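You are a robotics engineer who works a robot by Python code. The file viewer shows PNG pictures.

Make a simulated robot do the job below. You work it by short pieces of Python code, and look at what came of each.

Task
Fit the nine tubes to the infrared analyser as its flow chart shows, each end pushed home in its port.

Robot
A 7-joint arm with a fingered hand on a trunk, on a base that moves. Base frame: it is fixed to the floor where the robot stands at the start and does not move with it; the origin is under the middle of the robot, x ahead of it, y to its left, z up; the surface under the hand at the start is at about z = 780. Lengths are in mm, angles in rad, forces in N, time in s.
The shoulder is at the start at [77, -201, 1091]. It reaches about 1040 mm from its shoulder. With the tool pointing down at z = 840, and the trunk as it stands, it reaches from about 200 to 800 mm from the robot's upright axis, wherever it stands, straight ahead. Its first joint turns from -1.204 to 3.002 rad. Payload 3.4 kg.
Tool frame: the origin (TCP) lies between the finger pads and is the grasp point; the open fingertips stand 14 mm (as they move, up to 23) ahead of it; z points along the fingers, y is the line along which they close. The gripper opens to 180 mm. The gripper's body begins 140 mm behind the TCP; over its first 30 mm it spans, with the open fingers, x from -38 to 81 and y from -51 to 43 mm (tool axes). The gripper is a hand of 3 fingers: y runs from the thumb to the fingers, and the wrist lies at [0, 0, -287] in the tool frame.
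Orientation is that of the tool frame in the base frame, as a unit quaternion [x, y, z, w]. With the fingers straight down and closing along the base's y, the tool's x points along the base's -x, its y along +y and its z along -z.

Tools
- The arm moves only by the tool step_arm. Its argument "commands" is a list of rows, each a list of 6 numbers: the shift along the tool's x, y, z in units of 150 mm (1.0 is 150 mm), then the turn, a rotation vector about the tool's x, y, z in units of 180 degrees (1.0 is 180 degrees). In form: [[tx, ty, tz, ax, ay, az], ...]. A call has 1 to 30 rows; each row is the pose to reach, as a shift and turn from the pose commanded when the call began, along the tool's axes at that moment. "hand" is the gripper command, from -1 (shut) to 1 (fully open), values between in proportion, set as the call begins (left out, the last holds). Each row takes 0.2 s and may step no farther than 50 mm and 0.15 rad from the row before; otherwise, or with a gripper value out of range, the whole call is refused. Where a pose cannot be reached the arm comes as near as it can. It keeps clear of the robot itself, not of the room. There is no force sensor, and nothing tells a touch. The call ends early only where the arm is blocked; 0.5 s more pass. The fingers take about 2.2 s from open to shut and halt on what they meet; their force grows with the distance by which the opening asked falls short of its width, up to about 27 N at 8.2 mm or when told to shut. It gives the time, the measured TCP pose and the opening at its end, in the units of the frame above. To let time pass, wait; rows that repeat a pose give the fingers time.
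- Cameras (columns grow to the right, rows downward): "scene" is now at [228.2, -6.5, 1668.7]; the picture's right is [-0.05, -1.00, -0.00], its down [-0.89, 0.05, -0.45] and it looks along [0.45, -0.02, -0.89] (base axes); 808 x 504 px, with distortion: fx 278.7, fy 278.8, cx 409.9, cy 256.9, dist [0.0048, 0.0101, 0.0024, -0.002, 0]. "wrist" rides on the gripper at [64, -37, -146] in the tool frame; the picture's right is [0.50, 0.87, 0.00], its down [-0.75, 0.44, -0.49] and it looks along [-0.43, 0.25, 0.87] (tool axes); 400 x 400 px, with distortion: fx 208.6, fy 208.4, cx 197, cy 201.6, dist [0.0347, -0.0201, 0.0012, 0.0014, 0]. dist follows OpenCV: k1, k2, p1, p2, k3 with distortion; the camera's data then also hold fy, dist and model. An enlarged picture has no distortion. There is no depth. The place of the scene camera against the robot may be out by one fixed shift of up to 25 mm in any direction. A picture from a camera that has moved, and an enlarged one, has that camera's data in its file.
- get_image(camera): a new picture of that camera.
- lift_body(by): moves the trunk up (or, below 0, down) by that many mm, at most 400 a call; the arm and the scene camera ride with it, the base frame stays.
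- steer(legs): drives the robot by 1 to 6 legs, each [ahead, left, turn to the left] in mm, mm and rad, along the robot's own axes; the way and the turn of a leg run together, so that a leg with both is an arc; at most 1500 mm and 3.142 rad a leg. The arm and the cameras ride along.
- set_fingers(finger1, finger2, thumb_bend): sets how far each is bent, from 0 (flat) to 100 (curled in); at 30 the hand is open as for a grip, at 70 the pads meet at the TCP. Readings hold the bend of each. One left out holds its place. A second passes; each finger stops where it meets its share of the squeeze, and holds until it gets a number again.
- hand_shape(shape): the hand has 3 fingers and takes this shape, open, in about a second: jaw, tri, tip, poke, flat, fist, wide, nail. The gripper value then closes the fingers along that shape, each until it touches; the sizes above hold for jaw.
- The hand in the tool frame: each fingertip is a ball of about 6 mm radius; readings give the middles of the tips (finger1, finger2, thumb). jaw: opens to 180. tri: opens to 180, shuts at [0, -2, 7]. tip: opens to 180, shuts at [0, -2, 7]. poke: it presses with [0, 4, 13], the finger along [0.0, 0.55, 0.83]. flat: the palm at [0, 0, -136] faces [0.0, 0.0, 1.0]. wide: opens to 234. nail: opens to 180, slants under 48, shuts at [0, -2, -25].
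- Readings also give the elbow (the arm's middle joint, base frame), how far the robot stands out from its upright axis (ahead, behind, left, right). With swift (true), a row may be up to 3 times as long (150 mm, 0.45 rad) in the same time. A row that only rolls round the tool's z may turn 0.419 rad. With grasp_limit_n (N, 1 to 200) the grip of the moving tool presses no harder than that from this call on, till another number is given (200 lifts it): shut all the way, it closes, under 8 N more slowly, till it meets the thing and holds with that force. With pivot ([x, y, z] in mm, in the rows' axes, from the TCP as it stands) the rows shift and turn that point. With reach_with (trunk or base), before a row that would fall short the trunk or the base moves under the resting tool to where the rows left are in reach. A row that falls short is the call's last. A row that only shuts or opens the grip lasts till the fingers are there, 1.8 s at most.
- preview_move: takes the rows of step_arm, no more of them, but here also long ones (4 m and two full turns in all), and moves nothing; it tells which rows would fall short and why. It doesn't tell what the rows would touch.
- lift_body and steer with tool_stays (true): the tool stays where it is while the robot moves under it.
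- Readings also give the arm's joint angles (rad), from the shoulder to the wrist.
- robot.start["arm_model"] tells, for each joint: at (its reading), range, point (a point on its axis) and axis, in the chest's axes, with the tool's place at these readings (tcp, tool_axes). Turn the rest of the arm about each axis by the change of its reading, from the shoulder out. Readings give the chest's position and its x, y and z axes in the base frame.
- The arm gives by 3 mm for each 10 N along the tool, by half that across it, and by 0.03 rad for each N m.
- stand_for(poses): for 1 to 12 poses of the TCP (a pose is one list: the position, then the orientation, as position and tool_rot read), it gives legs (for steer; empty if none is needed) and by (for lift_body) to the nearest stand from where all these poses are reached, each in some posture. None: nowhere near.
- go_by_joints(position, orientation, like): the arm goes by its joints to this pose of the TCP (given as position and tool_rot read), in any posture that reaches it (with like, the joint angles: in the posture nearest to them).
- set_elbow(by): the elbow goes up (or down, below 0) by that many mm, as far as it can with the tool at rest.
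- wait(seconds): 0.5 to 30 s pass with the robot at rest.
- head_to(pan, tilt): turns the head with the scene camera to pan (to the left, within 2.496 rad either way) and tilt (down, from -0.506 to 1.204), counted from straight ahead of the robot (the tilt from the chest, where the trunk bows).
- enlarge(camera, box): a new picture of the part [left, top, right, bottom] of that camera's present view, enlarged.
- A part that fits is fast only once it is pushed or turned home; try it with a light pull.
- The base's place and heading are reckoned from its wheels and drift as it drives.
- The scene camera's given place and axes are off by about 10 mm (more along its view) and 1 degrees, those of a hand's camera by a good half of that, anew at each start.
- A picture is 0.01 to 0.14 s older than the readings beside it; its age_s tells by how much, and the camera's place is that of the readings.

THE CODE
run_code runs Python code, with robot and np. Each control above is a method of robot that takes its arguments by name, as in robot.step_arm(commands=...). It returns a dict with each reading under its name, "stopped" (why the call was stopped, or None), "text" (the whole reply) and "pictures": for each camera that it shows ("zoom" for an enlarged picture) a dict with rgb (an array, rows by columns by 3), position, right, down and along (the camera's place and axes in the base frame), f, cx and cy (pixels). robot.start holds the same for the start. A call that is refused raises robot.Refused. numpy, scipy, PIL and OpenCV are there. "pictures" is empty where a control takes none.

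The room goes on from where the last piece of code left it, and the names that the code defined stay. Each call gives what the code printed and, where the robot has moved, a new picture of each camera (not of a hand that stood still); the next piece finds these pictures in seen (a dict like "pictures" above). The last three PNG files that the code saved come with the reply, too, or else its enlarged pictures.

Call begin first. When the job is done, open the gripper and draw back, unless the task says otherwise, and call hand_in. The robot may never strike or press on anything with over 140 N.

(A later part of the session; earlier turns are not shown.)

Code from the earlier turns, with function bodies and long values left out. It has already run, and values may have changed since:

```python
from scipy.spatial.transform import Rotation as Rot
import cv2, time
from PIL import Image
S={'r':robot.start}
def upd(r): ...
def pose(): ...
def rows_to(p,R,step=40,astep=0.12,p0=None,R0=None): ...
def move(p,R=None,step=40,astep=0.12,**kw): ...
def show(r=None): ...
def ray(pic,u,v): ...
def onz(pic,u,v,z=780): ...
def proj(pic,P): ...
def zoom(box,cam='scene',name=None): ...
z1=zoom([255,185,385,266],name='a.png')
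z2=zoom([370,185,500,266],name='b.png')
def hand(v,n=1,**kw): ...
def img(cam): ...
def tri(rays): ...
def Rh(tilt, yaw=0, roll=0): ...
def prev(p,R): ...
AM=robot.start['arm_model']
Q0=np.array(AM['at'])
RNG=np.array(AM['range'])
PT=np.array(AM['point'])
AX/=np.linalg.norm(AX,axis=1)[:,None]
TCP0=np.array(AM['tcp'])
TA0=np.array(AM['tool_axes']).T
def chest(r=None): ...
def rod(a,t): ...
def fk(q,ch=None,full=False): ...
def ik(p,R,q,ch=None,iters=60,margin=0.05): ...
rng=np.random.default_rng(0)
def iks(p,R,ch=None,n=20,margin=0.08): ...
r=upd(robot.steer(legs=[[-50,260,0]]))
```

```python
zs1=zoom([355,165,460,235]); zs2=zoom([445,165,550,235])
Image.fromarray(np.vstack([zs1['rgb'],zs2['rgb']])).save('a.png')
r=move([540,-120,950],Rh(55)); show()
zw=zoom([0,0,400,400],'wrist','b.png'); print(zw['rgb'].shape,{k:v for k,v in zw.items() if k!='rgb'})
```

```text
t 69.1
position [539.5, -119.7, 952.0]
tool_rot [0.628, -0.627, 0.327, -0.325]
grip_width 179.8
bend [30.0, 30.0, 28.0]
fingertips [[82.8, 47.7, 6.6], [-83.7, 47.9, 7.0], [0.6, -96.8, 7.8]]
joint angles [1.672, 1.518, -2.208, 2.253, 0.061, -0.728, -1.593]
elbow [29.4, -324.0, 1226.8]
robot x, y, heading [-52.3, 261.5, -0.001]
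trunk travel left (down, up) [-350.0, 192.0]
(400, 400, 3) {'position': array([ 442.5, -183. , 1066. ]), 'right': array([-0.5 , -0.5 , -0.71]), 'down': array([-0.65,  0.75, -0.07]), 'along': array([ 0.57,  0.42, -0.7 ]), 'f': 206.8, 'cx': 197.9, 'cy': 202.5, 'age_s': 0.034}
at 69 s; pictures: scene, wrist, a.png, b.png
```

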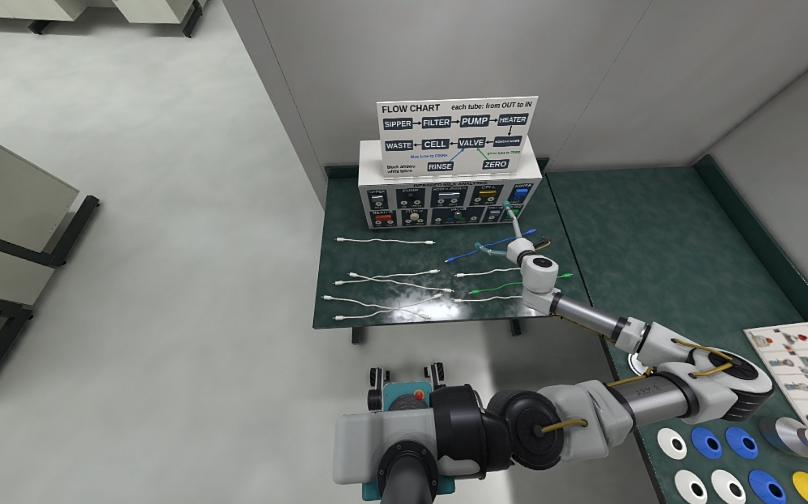

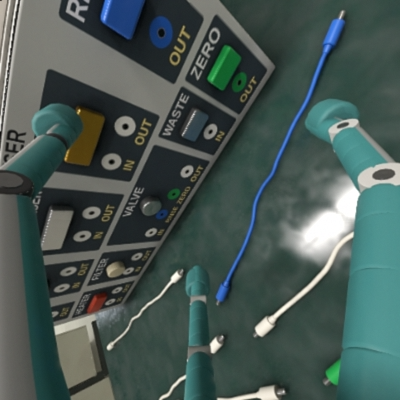

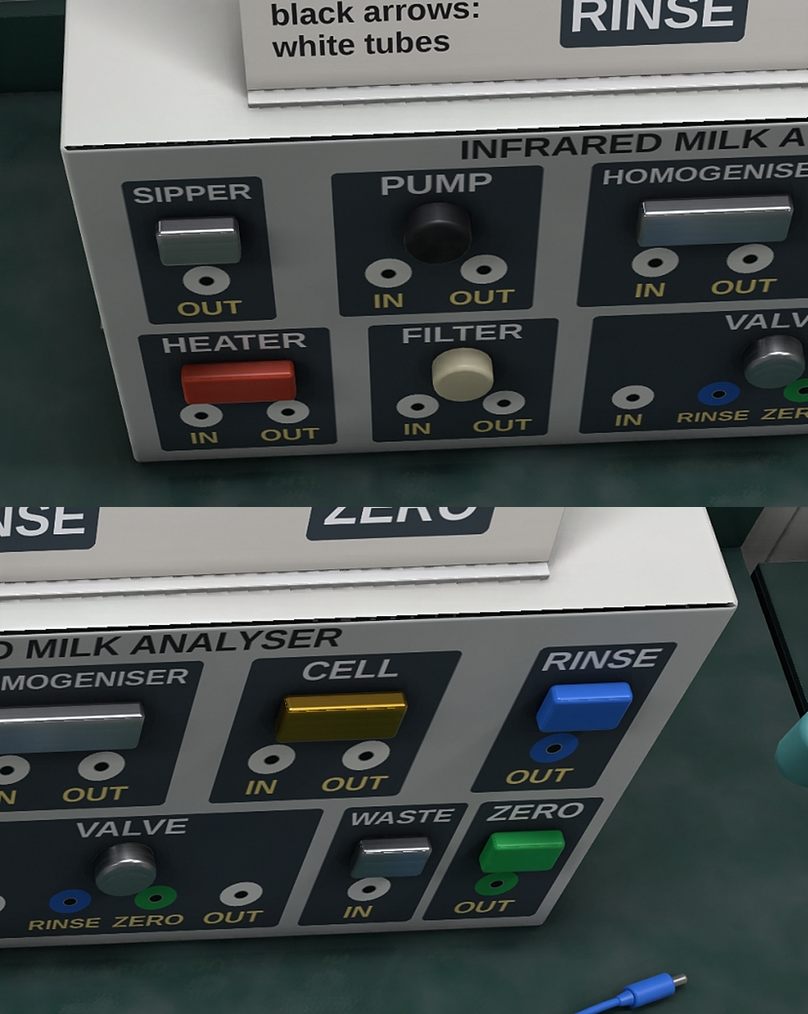

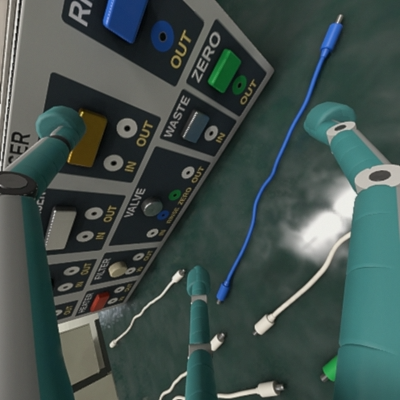

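```python
def zc(cam,u,v,half):
    W,H=(400,400) if cam=='wrist' else (808,504)
    hx,hy=(half,half) if cam=='wrist' else (half*808/504,half)
    u=np.clip(u,hx,W-hx);v=np.clip(v,hy,H-hy)
    return zoom([round(u-hx),round(v-hy),round(u+hx),round(v+hy)],cam)
t0=time.time()
a=zc('wrist',120,142,34);b=zc('wrist',205,132,34);c=zc('wrist',336,32,34);d=zc('wrist',265,326,34);e=zc('wrist',160,35,34);f=zc('wrist',197,283,34)
print(time.time()-t0,a['f'],a['position'],a['age_s'],b['position'])
Image.fromarray(np.vstack([np.hstack([a['rgb'],b['rgb'],e['rgb']]),np.hstack([c['rgb'],d['rgb'],f['rgb']])])).save('a.png')
p,R=pose(); print(R.T@(a['position']-p), R.T@a['right'],R.T@a['down'],R.T@a['along'])
for i in range(3):
    r=upd(robot.wait(seconds=0.5)); w=img('wrist'); print(r['position'],r['tool_rot'],w['position'],list(w['along']))
```

```text
3.021451234817505 1231.9 [ 442.5 -183.  1066. ] 0.034 [ 442.5 -183.  1066. ]
[  63.66  -37.35 -144.79] [ 0.5   0.87 -0.  ] [-0.76  0.43 -0.49] [-0.43  0.25  0.87]
[539.6, -119.6, 951.7] [0.627, -0.627, 0.327, -0.326] [ 442.6 -183.1 1065.6] [np.float64(0.5695), np.float64(0.4241), np.float64(-0.7042)]
[539.7, -119.6, 951.8] [0.627, -0.627, 0.327, -0.326] [ 442.7 -183.1 1065.7] [np.float64(0.5696), np.float64(0.424), np.float64(-0.7041)]
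[539.7, -119.5, 951.9] [0.627, -0.627, 0.327, -0.326] [ 442.7 -183.  1065.8] [np.float64(0.5696), np.float64(0.424), np.float64(-0.7041)]
at 71 s; pictures: scene, wrist, a.png
```

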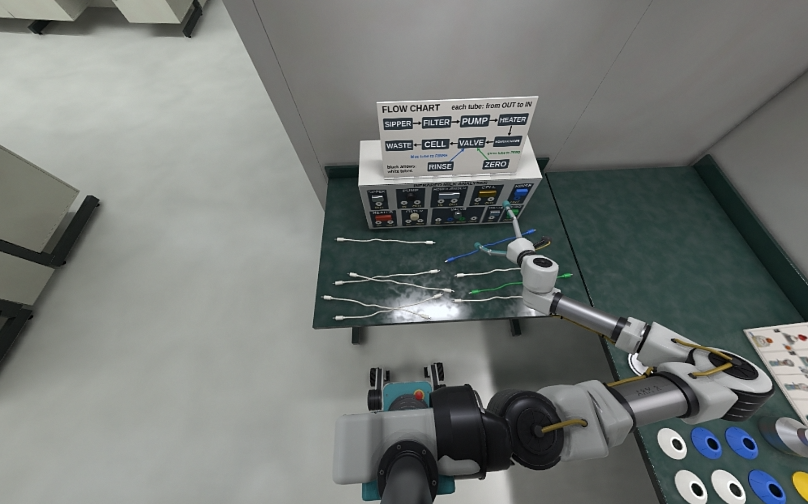

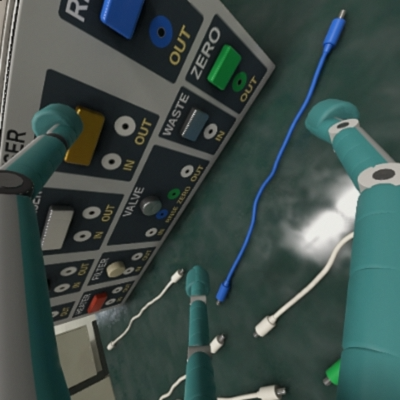

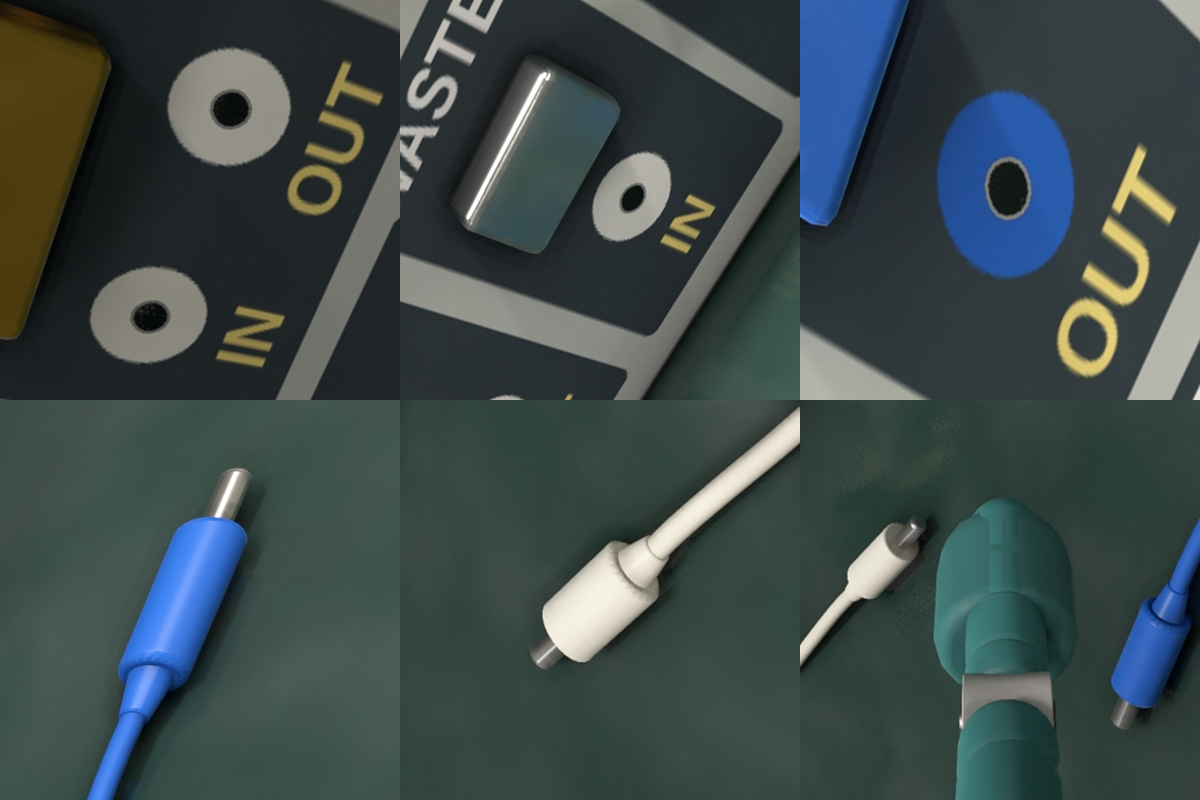

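```python
def tiles(n=3):
    e=np.linspace(0,400,n+1).round().astype(int)
    return [zoom([e[i],e[j],e[i+1],e[j+1]],'wrist') for j in range(n) for i in range(n)]
def settle(t=0.5): return upd(robot.wait(seconds=t))
VIEWS=[]
def view():
    settle(); w=img('wrist'); VIEWS.append(dict(r=S['r'],w=w,t=tiles()))
view()
poses=[([560,-180,930],Rh(70,-15,0)),([550,-60,940],Rh(60,10,50)),([550,40,930],Rh(75,-10,90)),([550,100,940],Rh(50,0,0)),([550,200,940],Rh(65,20,-40)),([550,300,930],Rh(65,10,0)),([550,330,940],Rh(55,20,60)),([540,200,940],Rh(70,-15,110)),([540,50,950],Rh(55,-25,40)),([540,-80,940],Rh(55,10,-40))]
for P,R in poses:
    txt=prev(P,R)
    if 'every row' not in txt: print('skip',P,txt[:150]); continue
    r=move(P,R); view(); print(S['r']['position'],S['r']['joint angles'],S['r']['elbow'])
ws=[v['w']['rgb'] for v in VIEWS]
while len(ws)%4: ws.append(np.zeros_like(ws[0]))
Image.fromarray(np.vstack([np.hstack(ws[i:i+4]) for i in range(0,len(ws),4)])).save('a.png')
```

```text
[560.7, -178.3, 929.8] [1.412, 1.403, -2.162, 2.059, -0.463, -0.984, -1.016] [66.9, -313.2, 1208.5]
[549.4, -61.1, 940.1] [1.398, 1.461, -2.018, 2.18, -0.244, -0.578, -0.559] [44.4, -318.8, 1217.7]
[551.3, 40.3, 931.0] [1.068, 0.974, -1.904, 2.168, -0.508, -1.48, 0.405] [177.6, -239.8, 1108.8]
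[548.9, 100.2, 939.2] [1.646, 0.922, -2.178, 2.344, 0.225, -1.264, -1.283] [231.9, -229.0, 1234.6]
[549.8, 199.7, 941.1] [1.457, 0.885, -2.168, 2.225, -0.316, -1.023, -1.96] [240.1, -217.1, 1187.5]
[550.4, 300.9, 927.8] [1.157, 0.515, -1.862, 2.115, -0.194, -1.468, -1.4] [289.3, -101.2, 1077.7]
[549.1, 329.5, 941.3] [0.948, 0.506, -1.466, 2.155, 0.058, -1.365, -0.827] [260.6, -98.9, 1031.8]
[539.8, 199.4, 939.8] [0.524, 0.365, -1.232, 2.019, -0.644, -1.682, 0.134] [162.3, -46.8, 920.6]
[541.3, 49.7, 949.4] [0.796, 0.735, -1.262, 2.258, -0.03, -1.855, -0.855] [196.1, -173.6, 1029.8]
[540.0, -77.7, 939.4] [0.956, 1.504, -1.501, 2.229, 0.068, -0.581, -2.435] [25.0, -316.9, 1210.9]
at 101 s; pictures: scene, wrist, a.png
```

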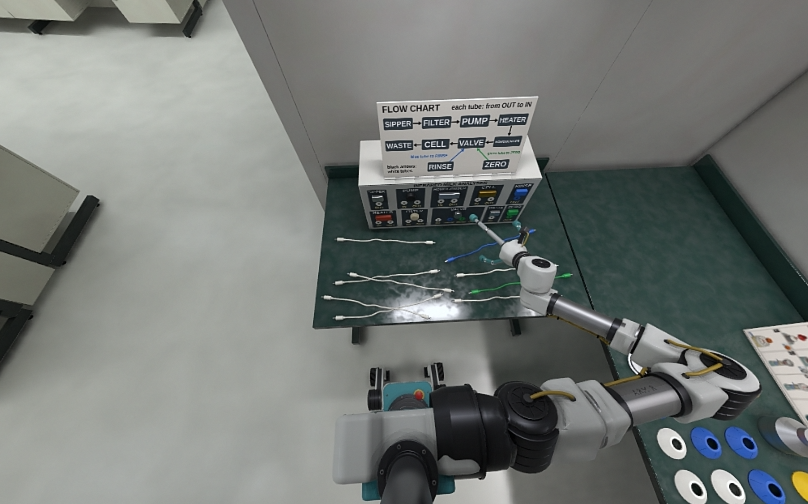

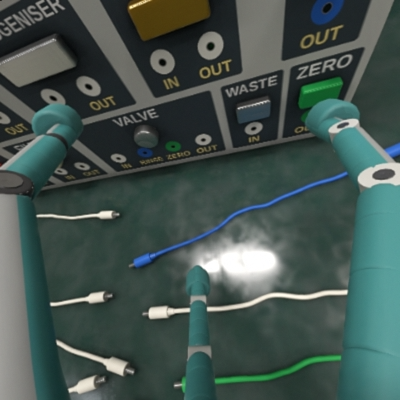

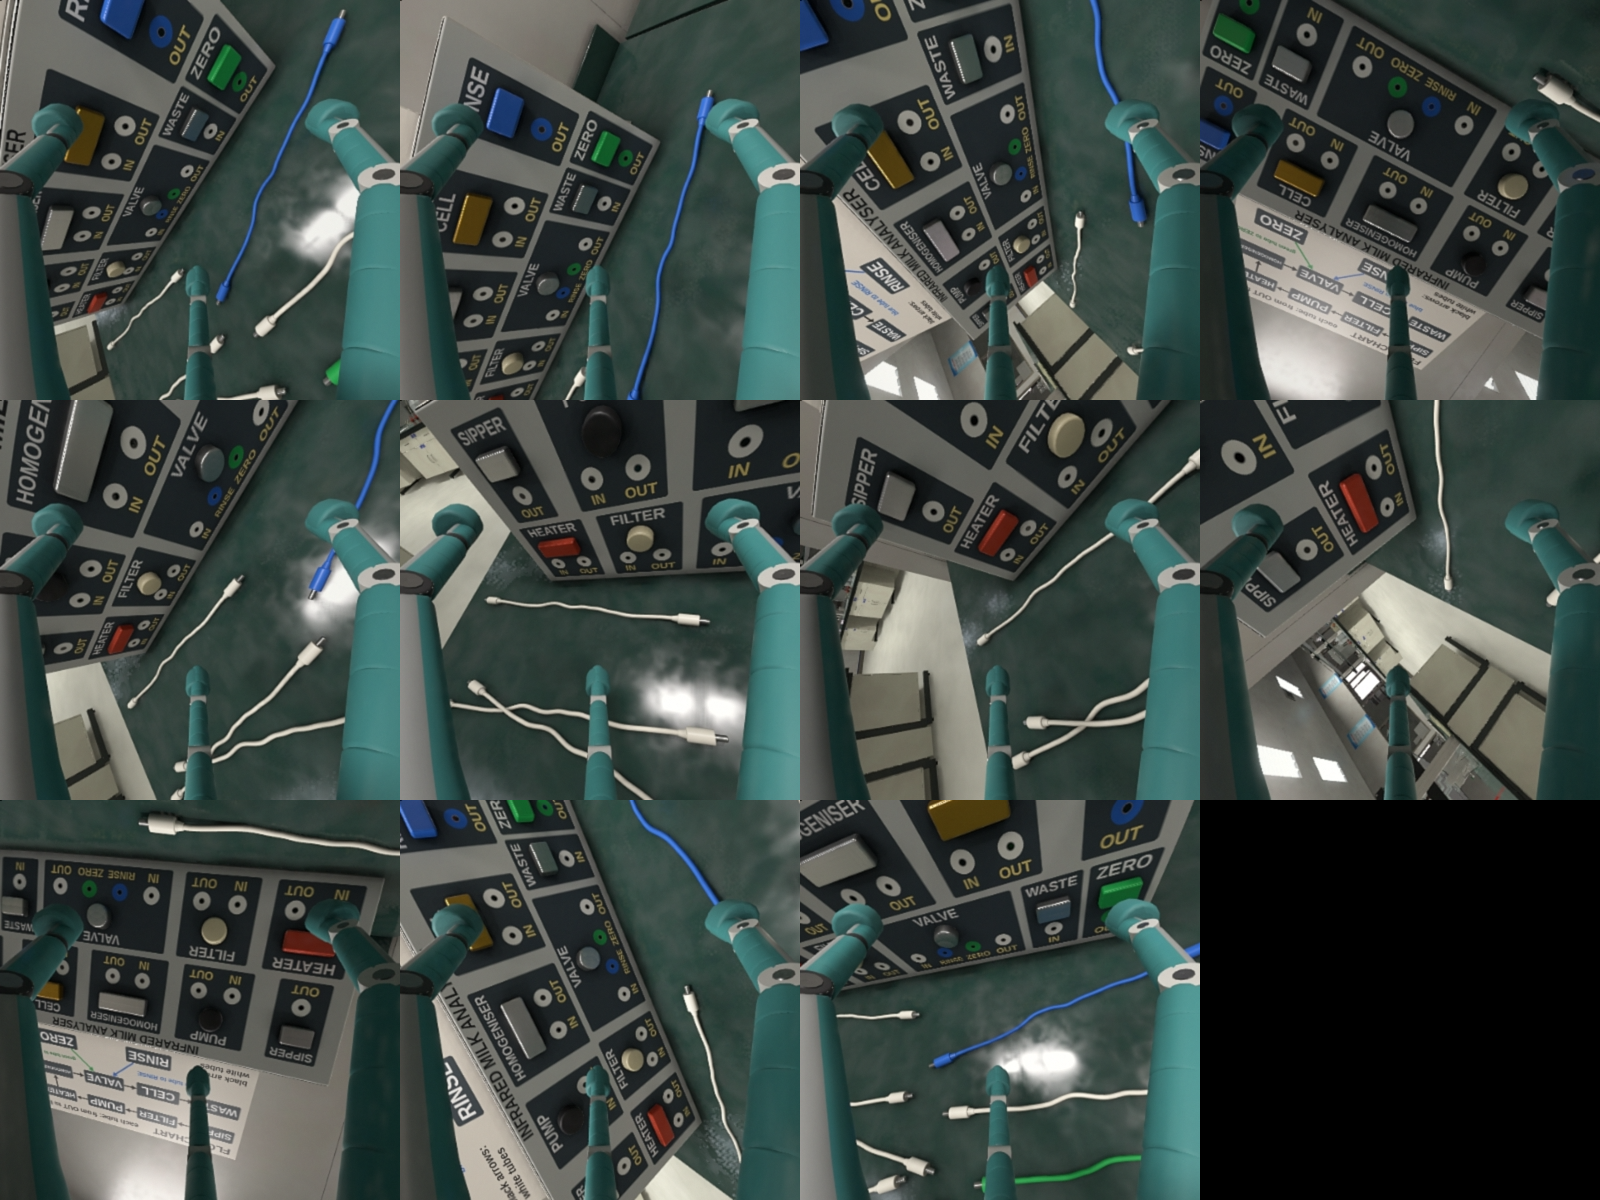

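```python
W=[v['w'] for v in VIEWS]
T={}
T['cell_out']=tri([ray(W[0],125,126),ray(W[1],114,206),ray(W[10],211,46)])
T['sipper']=tri([ray(W[5],123,95),ray(W[6],133,111),ray(W[8],301,207)])
T['waste']=tri([ray(W[0],210,131),ray(W[10],254,129),ray(W[2],193,49)])
T['filter_in']=tri([ray(W[5],229,158),ray(W[8],237,100),ray(W[6],269,59)])
T['valve_out']=tri([ray(W[3],162,67),ray(W[10],204,140),ray(W[2],207,115)])
for k,v in T.items(): print(k,v[0],np.array(v[1]))
pix={'sipper':(zs1,206,281),'pump_in':(zs1,388,273),'pump_out':(zs1,484,269),'homog_in':(zs1,655,262),'homog_out':(zs1,750,259),
'heater_in':(zs1,201,416),'heater_out':(zs1,288,412),'filter_in':(zs1,417,406),'filter_out':(zs1,504,402),'valve_in':(zs1,633,397),'valve_rinse':(zs1,719,393),
'cell_in':(zs2,271,759-507),'cell_out':(zs2,366,755-507),'rinse':(zs2,554,748-507),'valve_zero':(zs2,155,898-507),'valve_out':(zs2,241,894-507),'waste':(zs2,368,888-507),'zero':(zs2,496,883-507)}
def onx(pic,u,v,x):
    o,d=ray(pic,u,v); return o+d*(x-o[0])/d[0]
yz={k:onx(*v,700)[1:] for k,v in pix.items()}
A=np.array([np.r_[yz[k],1] for k in T]);B=np.array([T[k][0] for k in T])
M=np.linalg.lstsq(A,B,rcond=None)[0]; print(M,A@M-B)
PORT={k:np.r_[yz[k],1]@M for k in pix}
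for k in PORT: print(k,PORT[k])
```

```text
cell_out [ 686.57 -101.19  956.14] [1.16 0.27 1.25]
sipper [695.44 323.69 954.82] [2.34 2.52 4.16]
waste [ 684.77 -138.42  832.96] [1.43 3.18 2.34]
filter_in [696.37 205.02 829.88] [ 8.17  8.68 14.02]
valve_out [680.67 -65.   834.57] [2.91 2.6  2.15]
[[  0.03   0.98  -0.02]
 [  0.01   0.05   1.  ]
 [681.87 -56.38 -18.1 ]] [[-1.69  1.56  0.99]
 [ 1.73 -1.58 -1.01]
 [-1.6  -1.27  0.51]
 [-3.09  2.1   1.69]
 [ 4.65 -0.81 -2.19]]
sipper [697.17 322.11 953.81]
pump_in [694.43 228.23 954.96]
pump_out [692.99 178.5  955.39]
homog_in [690.39  89.54 956.04]
homog_out [688.94  39.75 955.67]
heater_in [696.86 330.22 829.97]
heater_out [695.42 280.72 830.59]
filter_in [693.28 207.11 831.58]
filter_out [691.83 157.32 832.2 ]
valve_in [689.66  83.13 832.18]
valve_rinse [688.22  33.59 832.84]
cell_in [686.34 -49.51 956.67]
cell_out [684.88 -99.63 957.13]
rinse [ 681.97 -199.55  957.28]
valve_zero [686.77 -15.91 831.72]
valve_out [685.32 -65.81 832.39]
waste [ 683.17 -139.69  833.47]
zero [ 680.98 -214.79  833.49]
at 101 s; pictures: none, as the robot has not moved
```

```python
from scipy.optimize import least_squares
def camR(pic):
    M=np.c_[pic['right'],pic['down'],pic['along']].astype(float); U,_,Vt=np.linalg.svd(M); return U@Vt
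def sample(pics,P):
    # P: (h,w,3) world points -> colours from a list of pinhole pictures
    out=np.zeros(P.shape[:2]+(3,),np.float32); ok=np.zeros(P.shape[:2],bool)
    for pc in pics:
        X=(P-np.array(pc['position']))@camR(pc)
        u=(X[...,0]/X[...,2]*pc['f']+pc['cx']).astype(np.float32); v=(X[...,1]/X[...,2]*pc['f']+pc['cy']).astype(np.float32)
        h,w=pc['rgb'].shape[:2]
        m=(X[...,2]>0)&(u>=-0.5)&(u<=w-0.5)&(v>=-0.5)&(v<=h-0.5)&~ok
        if m.any():
            o=cv2.remap(pc['rgb'],u,v,cv2.INTER_LINEAR,borderMode=cv2.BORDER_REPLICATE); out[m]=o[m]; ok|=m
    return out,ok
EY=np.array([-0.03,-1,0]);EY/=np.linalg.norm(EY);EZ=np.array([0,0,-1.])
def patch(pics,C,half=26,res=0.2,ey=None,ez=None):
    ey=EY if ey is None else ey; ez=EZ if ez is None else ez
    g=np.arange(-half,half+1e-6,res); P=C+g[None,:,None]*ey+g[:,None,None]*ez
    return sample(pics,P)+(g,)
def findport(pics,C,search=10,res=0.2):
    im,ok,g=patch(pics,C,search+16,res)
    val=im.max(axis=2)
    t=np.arange(-15,15+1e-6,res); rr=np.hypot(*np.meshgrid(t,t))
    tp=np.where(rr<3.7,0,np.where(rr<12.8,1,0.3)).astype(np.float32); tp=cv2.GaussianBlur(tp,(0,0),2)
    m=cv2.matchTemplate(val,tp,cv2.TM_CCOEFF_NORMED); _,sc,_,(i,j)=cv2.minMaxLoc(m)
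    k=len(t)//2; ci,cj=i+k,j+k
    if not ok[cj-k:cj+k,ci-k:ci+k].all(): return None,0,im
    # refine on the dark hole
    w=int(6.5/res); sub=val[cj-w:cj+w+1,ci-w:ci+w+1]; yy,xx=np.mgrid[-w:w+1,-w:w+1]; r=np.hypot(xx,yy)*res
    hi=np.median(sub[(r>5.2)&(r<6.5)]); lo=np.median(sub[r<1.5]); wt=np.clip((hi*0.6+lo*0.4-sub)/(0.3*(hi-lo)+1e-6),0,1)*(r<5.5)
    if wt.sum()<10: return None,0,im
    cx=ci+(wt*xx).sum()/wt.sum(); cy=cj+(wt*yy).sum()/wt.sum()
    return C+(g[0]+cx*res)*EY+(g[0]+cy*res)*EZ,sc,im
OBS=[];pats=[]
for vi,v in enumerate(VIEWS):
    for k,C in PORT.items():
        X=(C-v['w']['position'])@camR(v['w'])
        if X[2]<50 or max(abs(X[0]),abs(X[1]))>0.92*X[2] or np.linalg.norm(X)>480: continue
        P,sc,im=findport(v['t'],C)
        if P is not None and sc>0.8:
            X=(P-v['t'][0]['position'])@camR(v['t'][0]); OBS.append((vi,k,X[:2]/X[2],sc)); pats.append(im)
print(len(OBS),{k:sum(o[1]==k for o in OBS) for k in PORT})
Image.fromarray(np.vstack([np.hstack(pats[i*6:i*6+6]) for i in range(3)]).astype(np.uint8)).save('a.png')
names=list(PORT);nv=len(VIEWS)
def unpack(x):
    return x[:3],Rot.from_rotvec(x[3:6]).as_matrix(),x[6],x[7:7+54].reshape(18,3),x[61:].reshape(nv,6)
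CP=[(np.array(v['t'][0]['position']),camR(v['t'][0])) for v in VIEWS]
def resid(x,ret=False):
    dt,dR,fs,PP,dv=unpack(x);res=[]
    cams=[(c+R@dt+d[:3],Rot.from_rotvec(d[3:]).as_matrix()@R@dR) for (c,R),d in zip(CP,dv)]
    for vi,k,xy,sc in OBS:
        c,R=cams[vi];X=(PP[names.index(k)]-c)@R; res.append((X[:2]/X[2]*(1+fs)-xy)*X[2])
    if ret: return np.array(res)
    return np.r_[np.ravel(res)/0.2,(dv[:,:3]/0.6).ravel(),(dv[:,3:]/0.002).ravel(),dt/8,x[3:6]/0.02,fs/0.01]
x0=np.r_[np.zeros(7),np.ravel([PORT[k] for k in names]),np.zeros(6*nv)]
sol=least_squares(resid,x0,loss='soft_l1',x_scale='jac')
dt,dR,fs,PP,dv=unpack(sol.x)
cov=np.linalg.inv(sol.jac.T@sol.jac)
print('dt',dt,'rot deg',np.degrees(sol.x[3:6]),'fs',fs,'sd',np.sqrt(np.diag(cov))[:3],np.degrees(np.sqrt(np.diag(cov))[3:6]))
print('rms',resid(sol.x,True).std(axis=0),np.abs(resid(sol.x,True)).max()); print(np.c_[dv[:,:3],dv[:,3:]*1000])
for k,P in zip(names,PP): print(k,P)
```

```text
110 {'sipper': 5, 'pump_in': 5, 'pump_out': 6, 'homog_in': 8, 'homog_out': 8, 'heater_in': 3, 'heater_out': 5, 'filter_in': 6, 'filter_out': 7, 'valve_in': 9, 'valve_rinse': 8, 'cell_in': 7, 'cell_out': 6, 'rinse': 4, 'valve_zero': 8, 'valve_out': 7, 'waste': 6, 'zero': 2}
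dt [-0.42  1.37  0.18] rot deg [0.07 0.38 1.01] fs 0.0007807153777853876 sd [0.47 0.69 1.02] [0.06 0.08 0.08]
rms [0.03 0.03] 0.10419716816409934
[[-0.34  0.19 -0.01 -0.08  0.18  0.98]
 [ 0.55  0.48 -0.24 -0.39 -0.3   0.02]
 [ 0.41 -0.27 -0.16 -0.72  0.2  -0.49]
 [-1.94  0.23  0.96  1.79 -1.72  1.1 ]
 [ 0.33 -0.66  0.1  -0.05  0.14 -1.38]
 [ 0.33  0.93 -0.5  -0.05 -0.19  1.14]
 [-0.05 -0.22  0.02  0.83  0.67 -0.92]
 [-0.13  0.17  0.27  1.04 -0.33  0.63]
 [ 0.1  -0.03 -0.22 -1.77  0.68 -0.62]
 [-0.05 -0.17 -0.44 -0.57  0.66  0.04]
 [-0.39 -0.43  0.74 -0.05 -0.6  -0.68]]
sipper [690.67 321.31 954.88]
pump_in [688.81 226.21 954.99]
pump_out [687.89 176.2  955.08]
homog_in [686.31  86.16 955.13]
homog_out [685.47  36.21 955.17]
heater_in [690.92 336.1  829.9 ]
heater_out [690.07 286.15 829.88]
filter_in [688.64 211.12 829.93]
filter_out [687.68 161.11 830.06]
valve_in [686.38  86.09 830.05]
valve_rinse [685.45  36.1  830.13]
cell_in [683.86 -53.79 955.23]
cell_out [ 683.06 -103.78  955.24]
rinse [ 681.37 -203.88  955.34]
valve_zero [684.54 -13.89 830.18]
valve_out [683.69 -63.9  830.18]
waste [ 682.44 -138.92  830.2 ]
zero [ 681.42 -214.04  829.95]
at 101 s; pictures: a.png
```

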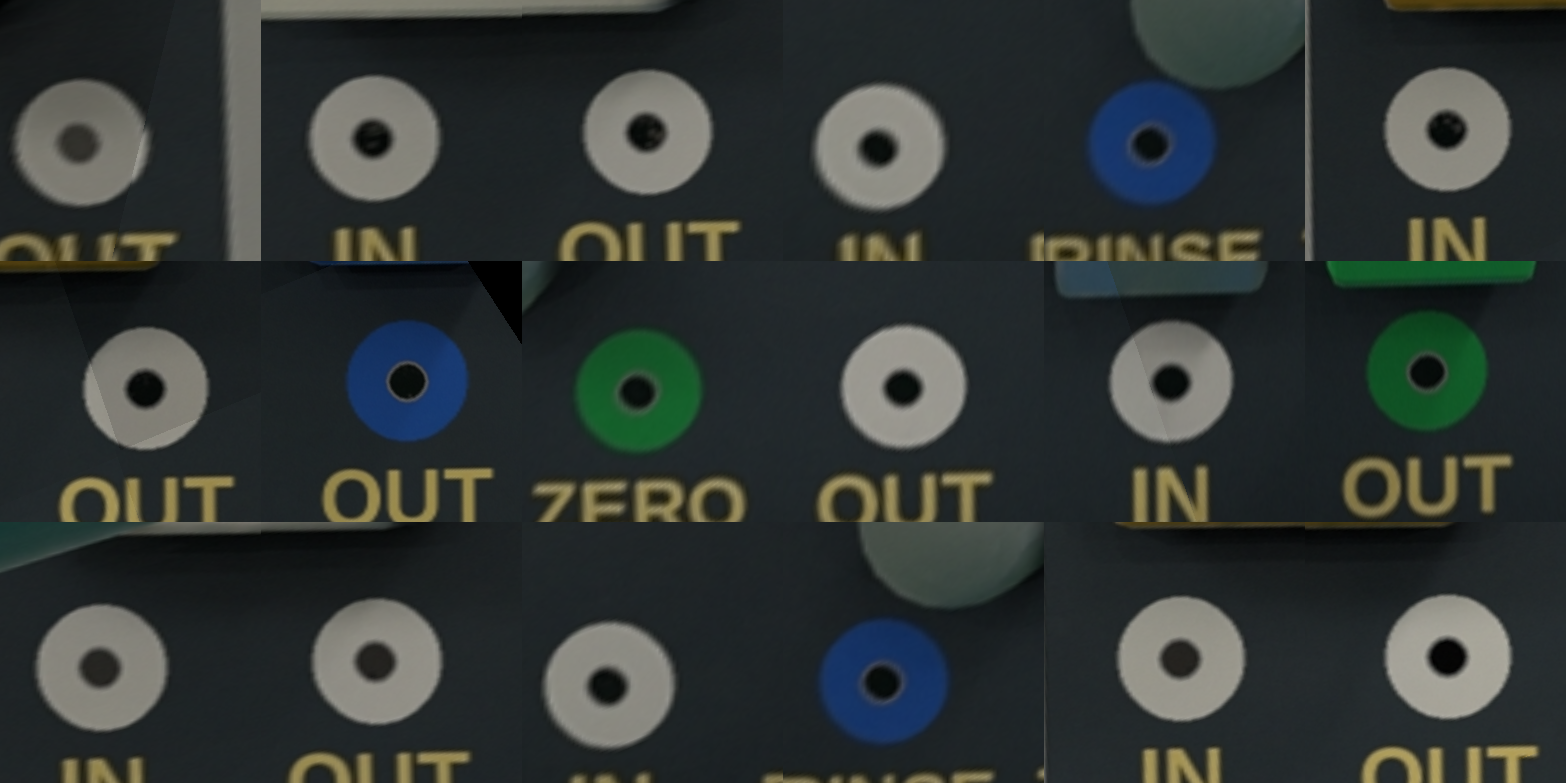

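```python
PORT={k:P.copy() for k,P in zip(names,PP)}
cf=np.polyfit(PP[:,1],PP[:,0],1); print(cf)
NIN=np.array([1,-cf[0],0]);NIN/=np.linalg.norm(NIN); EY=np.array([NIN[1],-NIN[0],0]); PYAW=np.degrees(np.arctan2(NIN[1],NIN[0]))
for k in PORT: PORT[k][0]=np.polyval(cf,PORT[k][1]); PORT[k][2]=955.1 if PORT[k][2]>900 else 830.05
WDT,WDR=dt.copy(),dR.copy()
def fixc(pc,dt,dR):
    R=camR(pc);q=dict(pc);q['position']=np.array(pc['position'])+R@dt;R2=R@dR;q['right'],q['down'],q['along']=R2.T;return q
def fw(pc): return fixc(pc,WDT,WDR)
# scene calibration
so=[]
for z in (zs1,zs2):
    for k,(zz,u,v) in pix.items():
        if zz is z:
            P,scv,_=findport([z],onx(z,u,v,PORT[k][0]),search=4)
            if P is not None and scv>0.7: so.append((z,k,proj(z,P)))
def rs(x,ret=False):
    e=np.array([proj(fixc(z,x[:3],Rot.from_rotvec(x[3:]).as_matrix()),PORT[k])-uv for z,k,uv in so])
    return e if ret else np.r_[e.ravel()/0.4,x[:3]/20,x[3:]/0.02]
s2=least_squares(rs,np.zeros(6),loss='soft_l1'); print(len(so),s2.x[:3],np.degrees(s2.x[3:]),rs(s2.x,True).std(0))
SDT,SDR=s2.x[:3],Rot.from_rotvec(s2.x[3:]).as_matrix()
def fsn(pc): return fixc(pc,SDT,SDR)
def vt(vi):
    out=[]
    for t in VIEWS[vi]['t']:
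        q=fw(t);q['position']=q['position']+dv[vi,:3];Rr=Rot.from_rotvec(dv[vi,3:]).as_matrix()
        for a in('right','down','along'): q[a]=Rr@q[a]
        out.append(q)
    return out
def grid(im,g,step=10,col=(255,255,0)):
    im=np.ascontiguousarray(im.astype(np.uint8)); res=g[1]-g[0]
    for a in np.arange(-np.floor(-g[0]/step)*step,g[-1]+1e-6,step):
        i=int(round((a-g[0])/res))
        for b in np.arange(-np.floor(-g[0]/step)*step,g[-1]+1e-6,step):
            j=int(round((b-g[0])/res)); cv2.drawMarker(im,(i,j),(255,0,0) if abs(a)+abs(b)<1e-6 else col,cv2.MARKER_CROSS,7,1)
    return im
def top(pics,C,half=40,res=0.2,step=10):
    im,ok,g=patch(pics,np.array(C,float),half,res,np.array([0,-1.,0]),np.array([-1.,0,0])); return grid(im,g,step)
C=onz(fw(W[9]),290,198,786.5); print(C)
ims=[top(vt(i),C) for i in (3,4,5,8,9,10)]
Image.fromarray(np.vstack([np.hstack(ims[:3]),np.hstack(ims[3:])])).save('a.png')
ims=[]
for vi in (0,1,10,2):
    im,ok,g=patch(vt(vi),PORT['waste']+[0,0,20],125,0.4);ims.append(grid(im,g,20))
Image.fromarray(np.vstack([np.hstack(ims[:2]),np.hstack(ims[2:])])).save('b.png')
print([vt(i)[0]['position']-PORT['waste'] for i in (0,1,10,2)])
```

```text
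[  0.02 684.89]
17 [ 1.51  9.8  18.37] [-0.52  0.38  0.44] [0.11 0.12]
[604.71 123.63 786.5 ]
[array([-240.67,  -42.47,  235.7 ]), array([-257.63,  -68.17,  184.42]), array([-217.  ,   22.53,  249.32]), array([-258.26,  -12.11,  161.17])]
at 101 s; pictures: a.png, b.png
```

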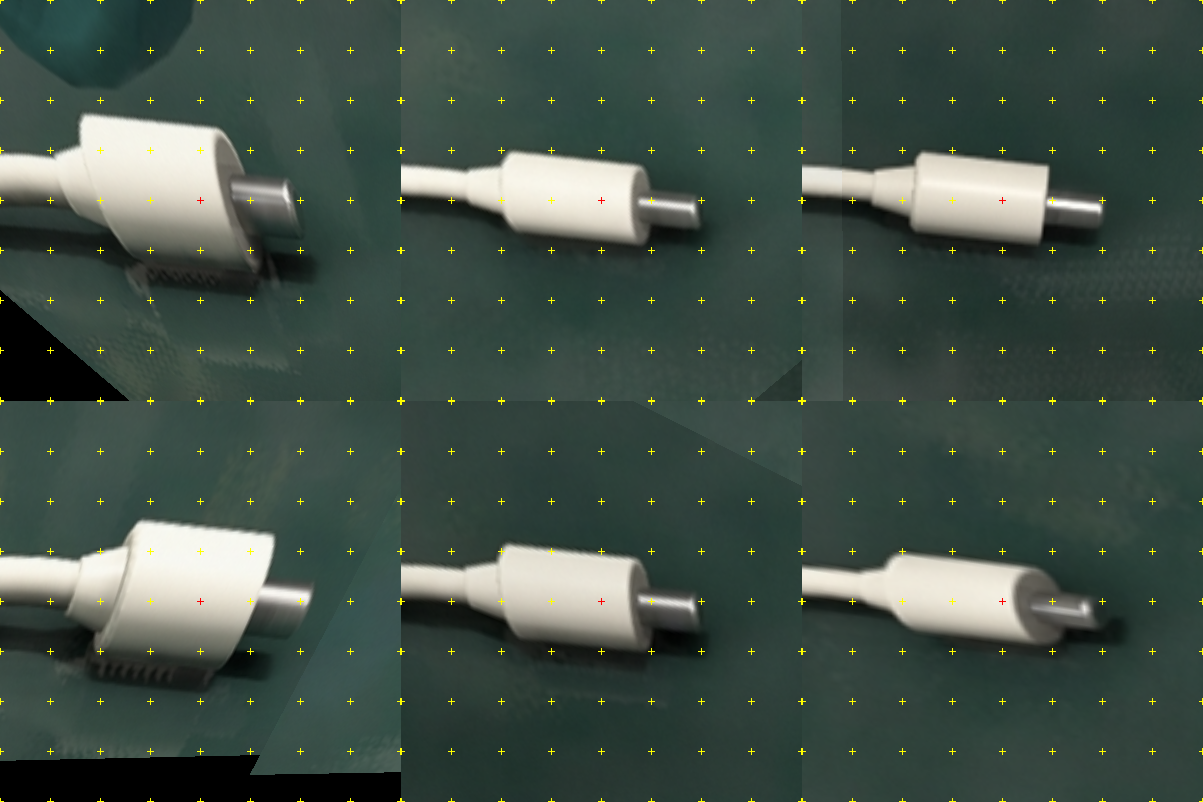

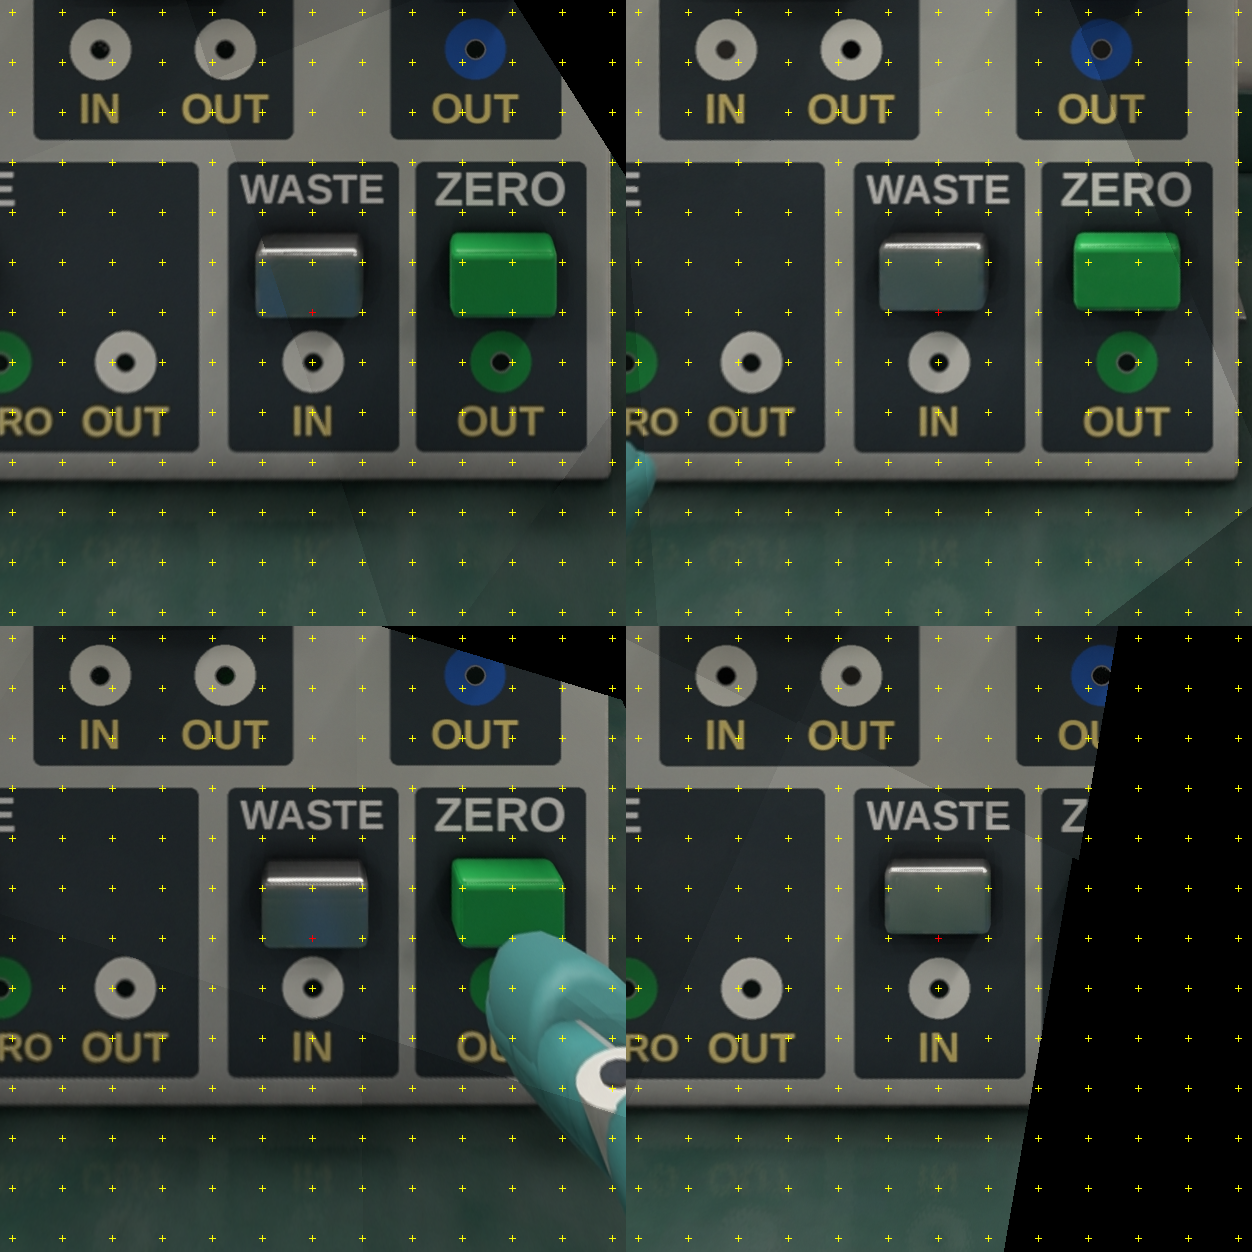

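```python
cam=fsn(img('scene'))['position'];print(cam)
P=np.array([430,250,1250.]);d=P-cam;d/=np.linalg.norm(d)
zz=np.array([0,1.,0]);zz-=d*(d@zz);zz/=np.linalg.norm(zz)
for sg in (1,-1):
    Rs=np.c_[sg*d,np.cross(zz,sg*d),zz]; print(sg,np.linalg.norm(Rot.from_matrix(pose()[1].T@Rs).as_rotvec()),prev(P,Rs))
```

```text
[  36.05  247.23 1804.67]
1 1.7611070453444084 would fall short: row 4, 5, 6, 7, 8, 9, 10, 11, 12 (row 4: joint 7 at its end (1 is at the shoulder); short by 27.0 mm and 0.105 rad; another posture of the arm reaches the last pose; with reach_with the robot looks for a place from which the rows are in reach)
fingertips at the last pose, as now bent (base frame): [[438.0, 256.0, 1155.0], [342.0, 255.0, 1291.0], [508.0, 256.0, 1307.0]]
-1 2.3065159357307436 every row is in reach
fingertips at the last pose, as now bent (base frame): [[421.0, 255.0, 1346.0], [517.0, 256.0, 1211.0], [350.0, 256.0, 1195.0]]
at 101 s; pictures: scene, wrist
```

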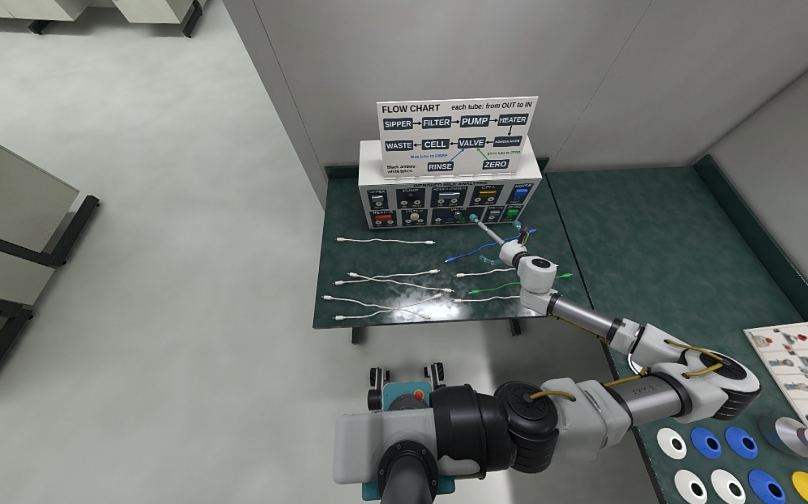

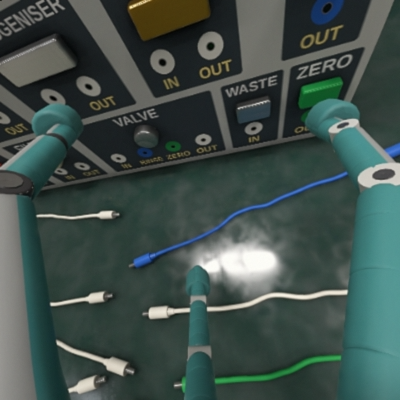

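```python
Rs=np.c_[-d,np.cross(zz,-d),zz]
hand(-0.80,3)
r=move(P,Rs); settle(); show()
def sideview(half=75,res=0.2):
    p,R=pose(); s=img('scene'); C=p+R[:,2]*-35
    uv=proj(fsn(s),C); z=fsn(zc('scene',*uv,42))
    im,ok,g=patch([z],C,half,res,zz,np.cross(d,zz))
    im=grid(im,g)
    for t in S['r']['fingertips']:
        X=p+R@np.array(t); o=z['position']; X=o+(X-o)*((C-o)@d)/((X-o)@d)
        cv2.circle(im,(int((zz@(X-C)-g[0])/res),int((np.cross(d,zz)@(X-C)-g[0])/res)),int(6/res),(255,0,255),1)
    return im
ims=[sideview()]
for a in (-30,-60,-90):
    move(P,Rs@Rot.from_euler('z',a,degrees=True).as_matrix()); settle(); ims.append(sideview())
Image.fromarray(np.vstack([np.hstack(ims[:2]),np.hstack(ims[2:])])).save('a.png'); show()
```

```text
t 110.7
position [429.9, 248.8, 1253.5]
tool_rot [0.324, 0.625, 0.63, -0.329]
grip_width 18.7
bend [66.0, 66.0, 66.0]
fingertips [[13.2, 6.7, 7.1], [-13.2, 6.8, 6.6], [0.2, -16.2, 7.4]]
joint angles [2.143, 1.086, -2.019, 1.951, -2.841, -0.777, -0.702]
elbow [162.8, -265.0, 1331.1]
robot x, y, heading [-52.3, 261.6, -0.001]
trunk travel left (down, up) [-350.0, 192.0]
t 117.2
position [430.4, 250.2, 1250.8]
tool_rot [-0.215, 0.671, 0.676, 0.215]
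grip_width 18.7
bend [66.0, 66.0, 66.0]
fingertips [[13.2, 6.7, 7.1], [-13.2, 6.8, 6.6], [0.2, -16.2, 7.4]]
joint angles [2.068, 1.093, -1.967, 1.951, -2.878, -0.766, -2.274]
elbow [165.3, -264.4, 1330.5]
robot x, y, heading [-52.3, 261.6, -0.001]
trunk travel left (down, up) [-354.0, 188.0]
at 117 s; pictures: scene, wrist, a.png
```

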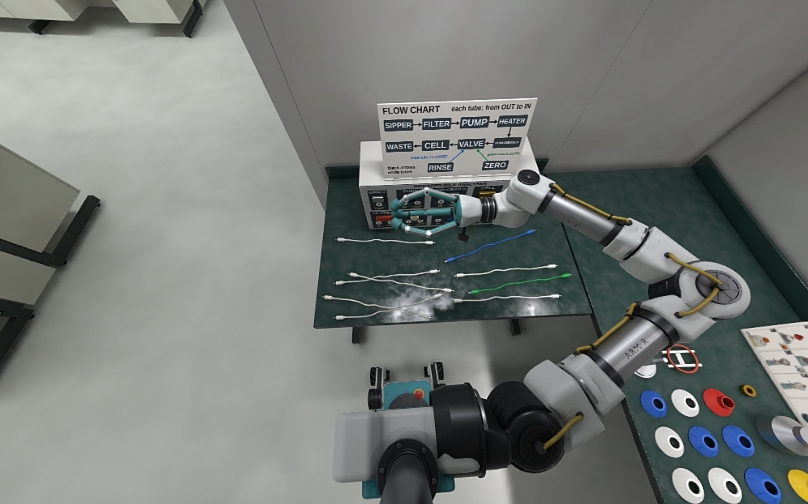

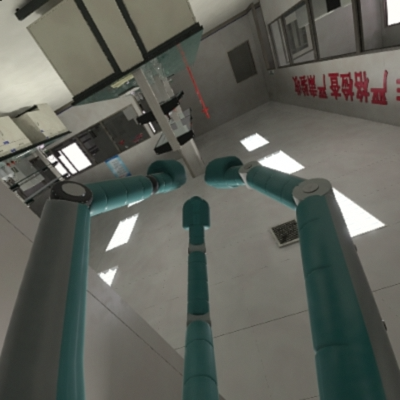

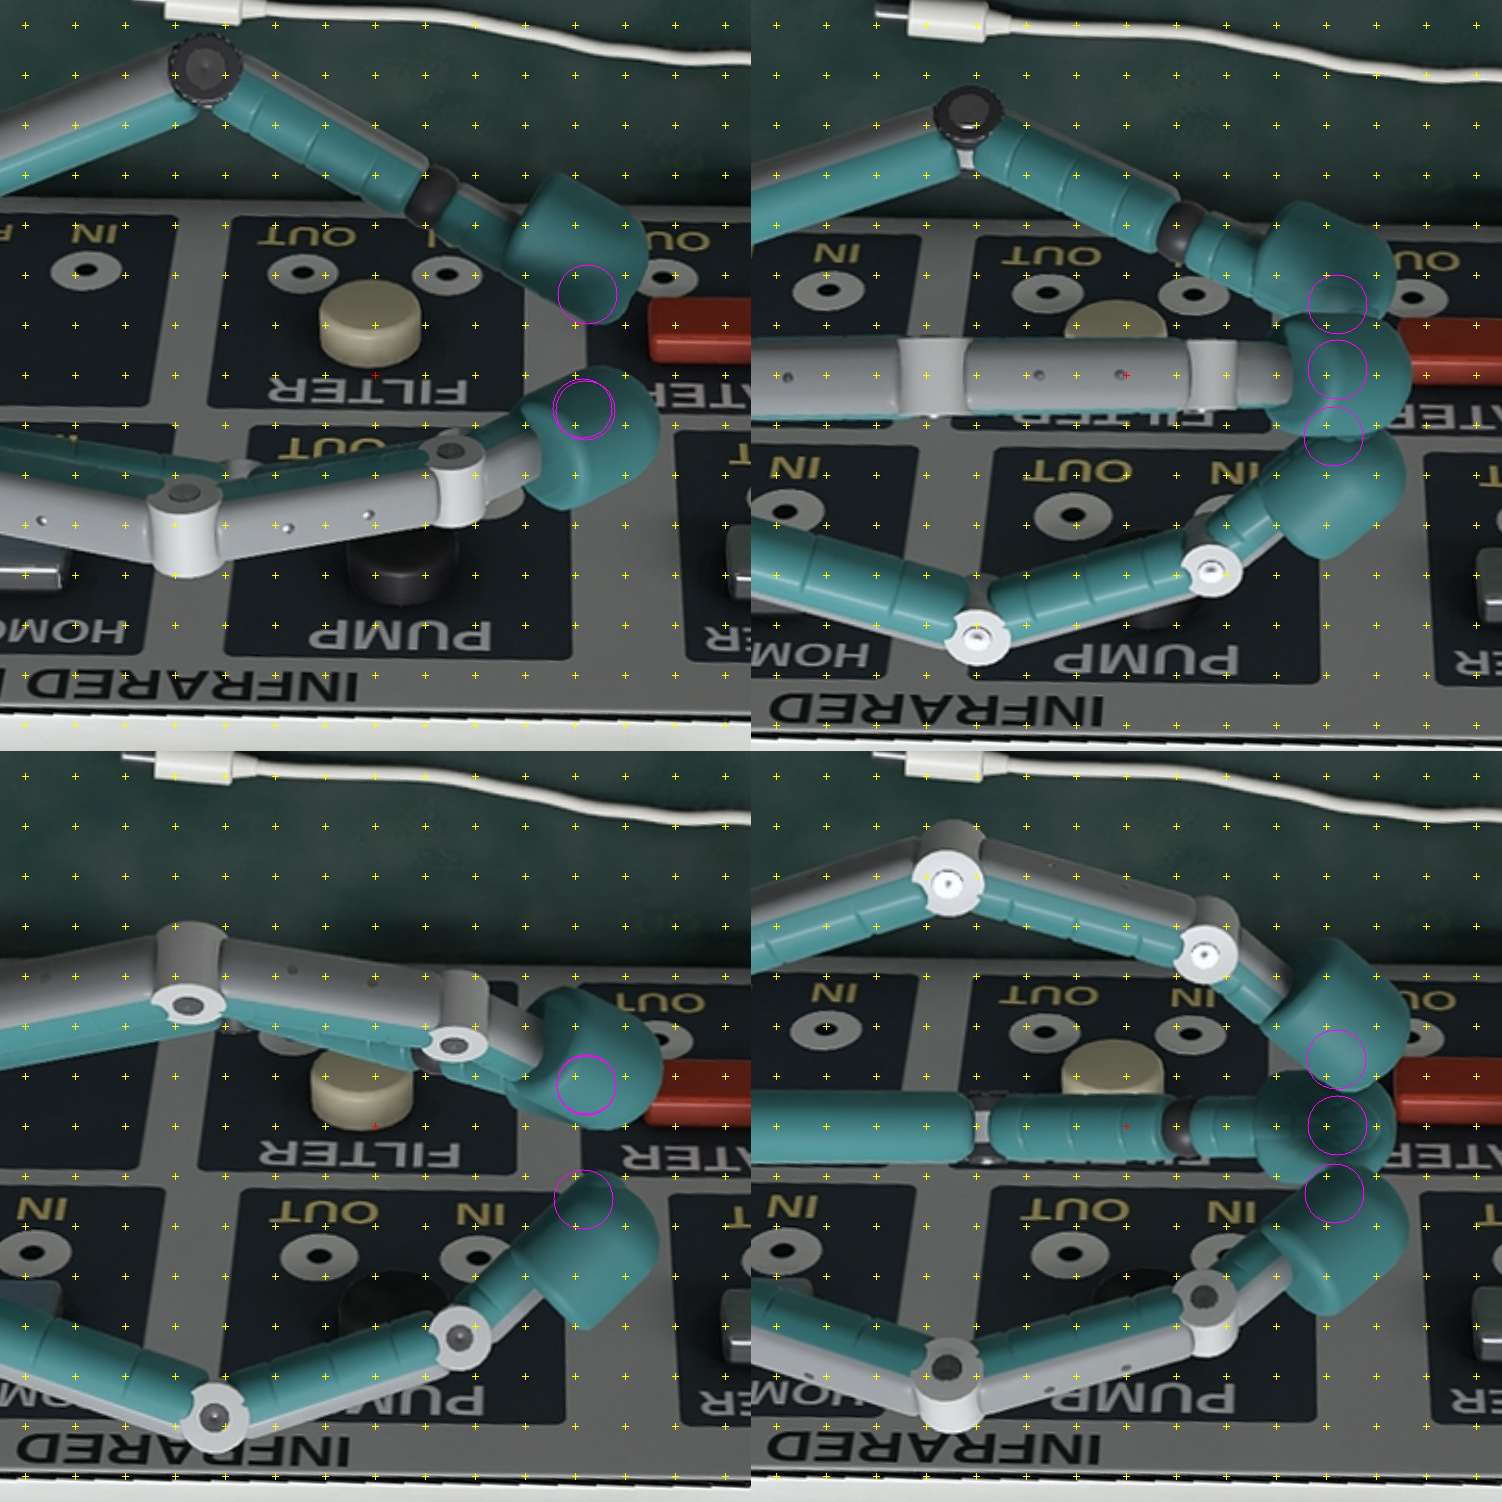

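```python
upd(robot.hand_shape(shape='nail')); hand(-0.80,3); settle()
ims=[sideview()]
for a in (-60,0):
    move(P,Rs@Rot.from_euler('z',a,degrees=True).as_matrix()); settle(); ims.append(sideview())
print(S['r']['fingertips'])
ims.append(cv2.resize(zoom([130,130,270,270],'wrist')['rgb'],ims[0].shape[:2]))
Image.fromarray(np.vstack([np.hstack(ims[:2]),np.hstack(ims[2:])])).save('a.png')
```

```text
[[13.5, 8.5, -23.9], [-13.6, 7.0, -25.0], [0.1, -15.3, -24.9]]
at 127 s; pictures: scene, wrist, a.png
```

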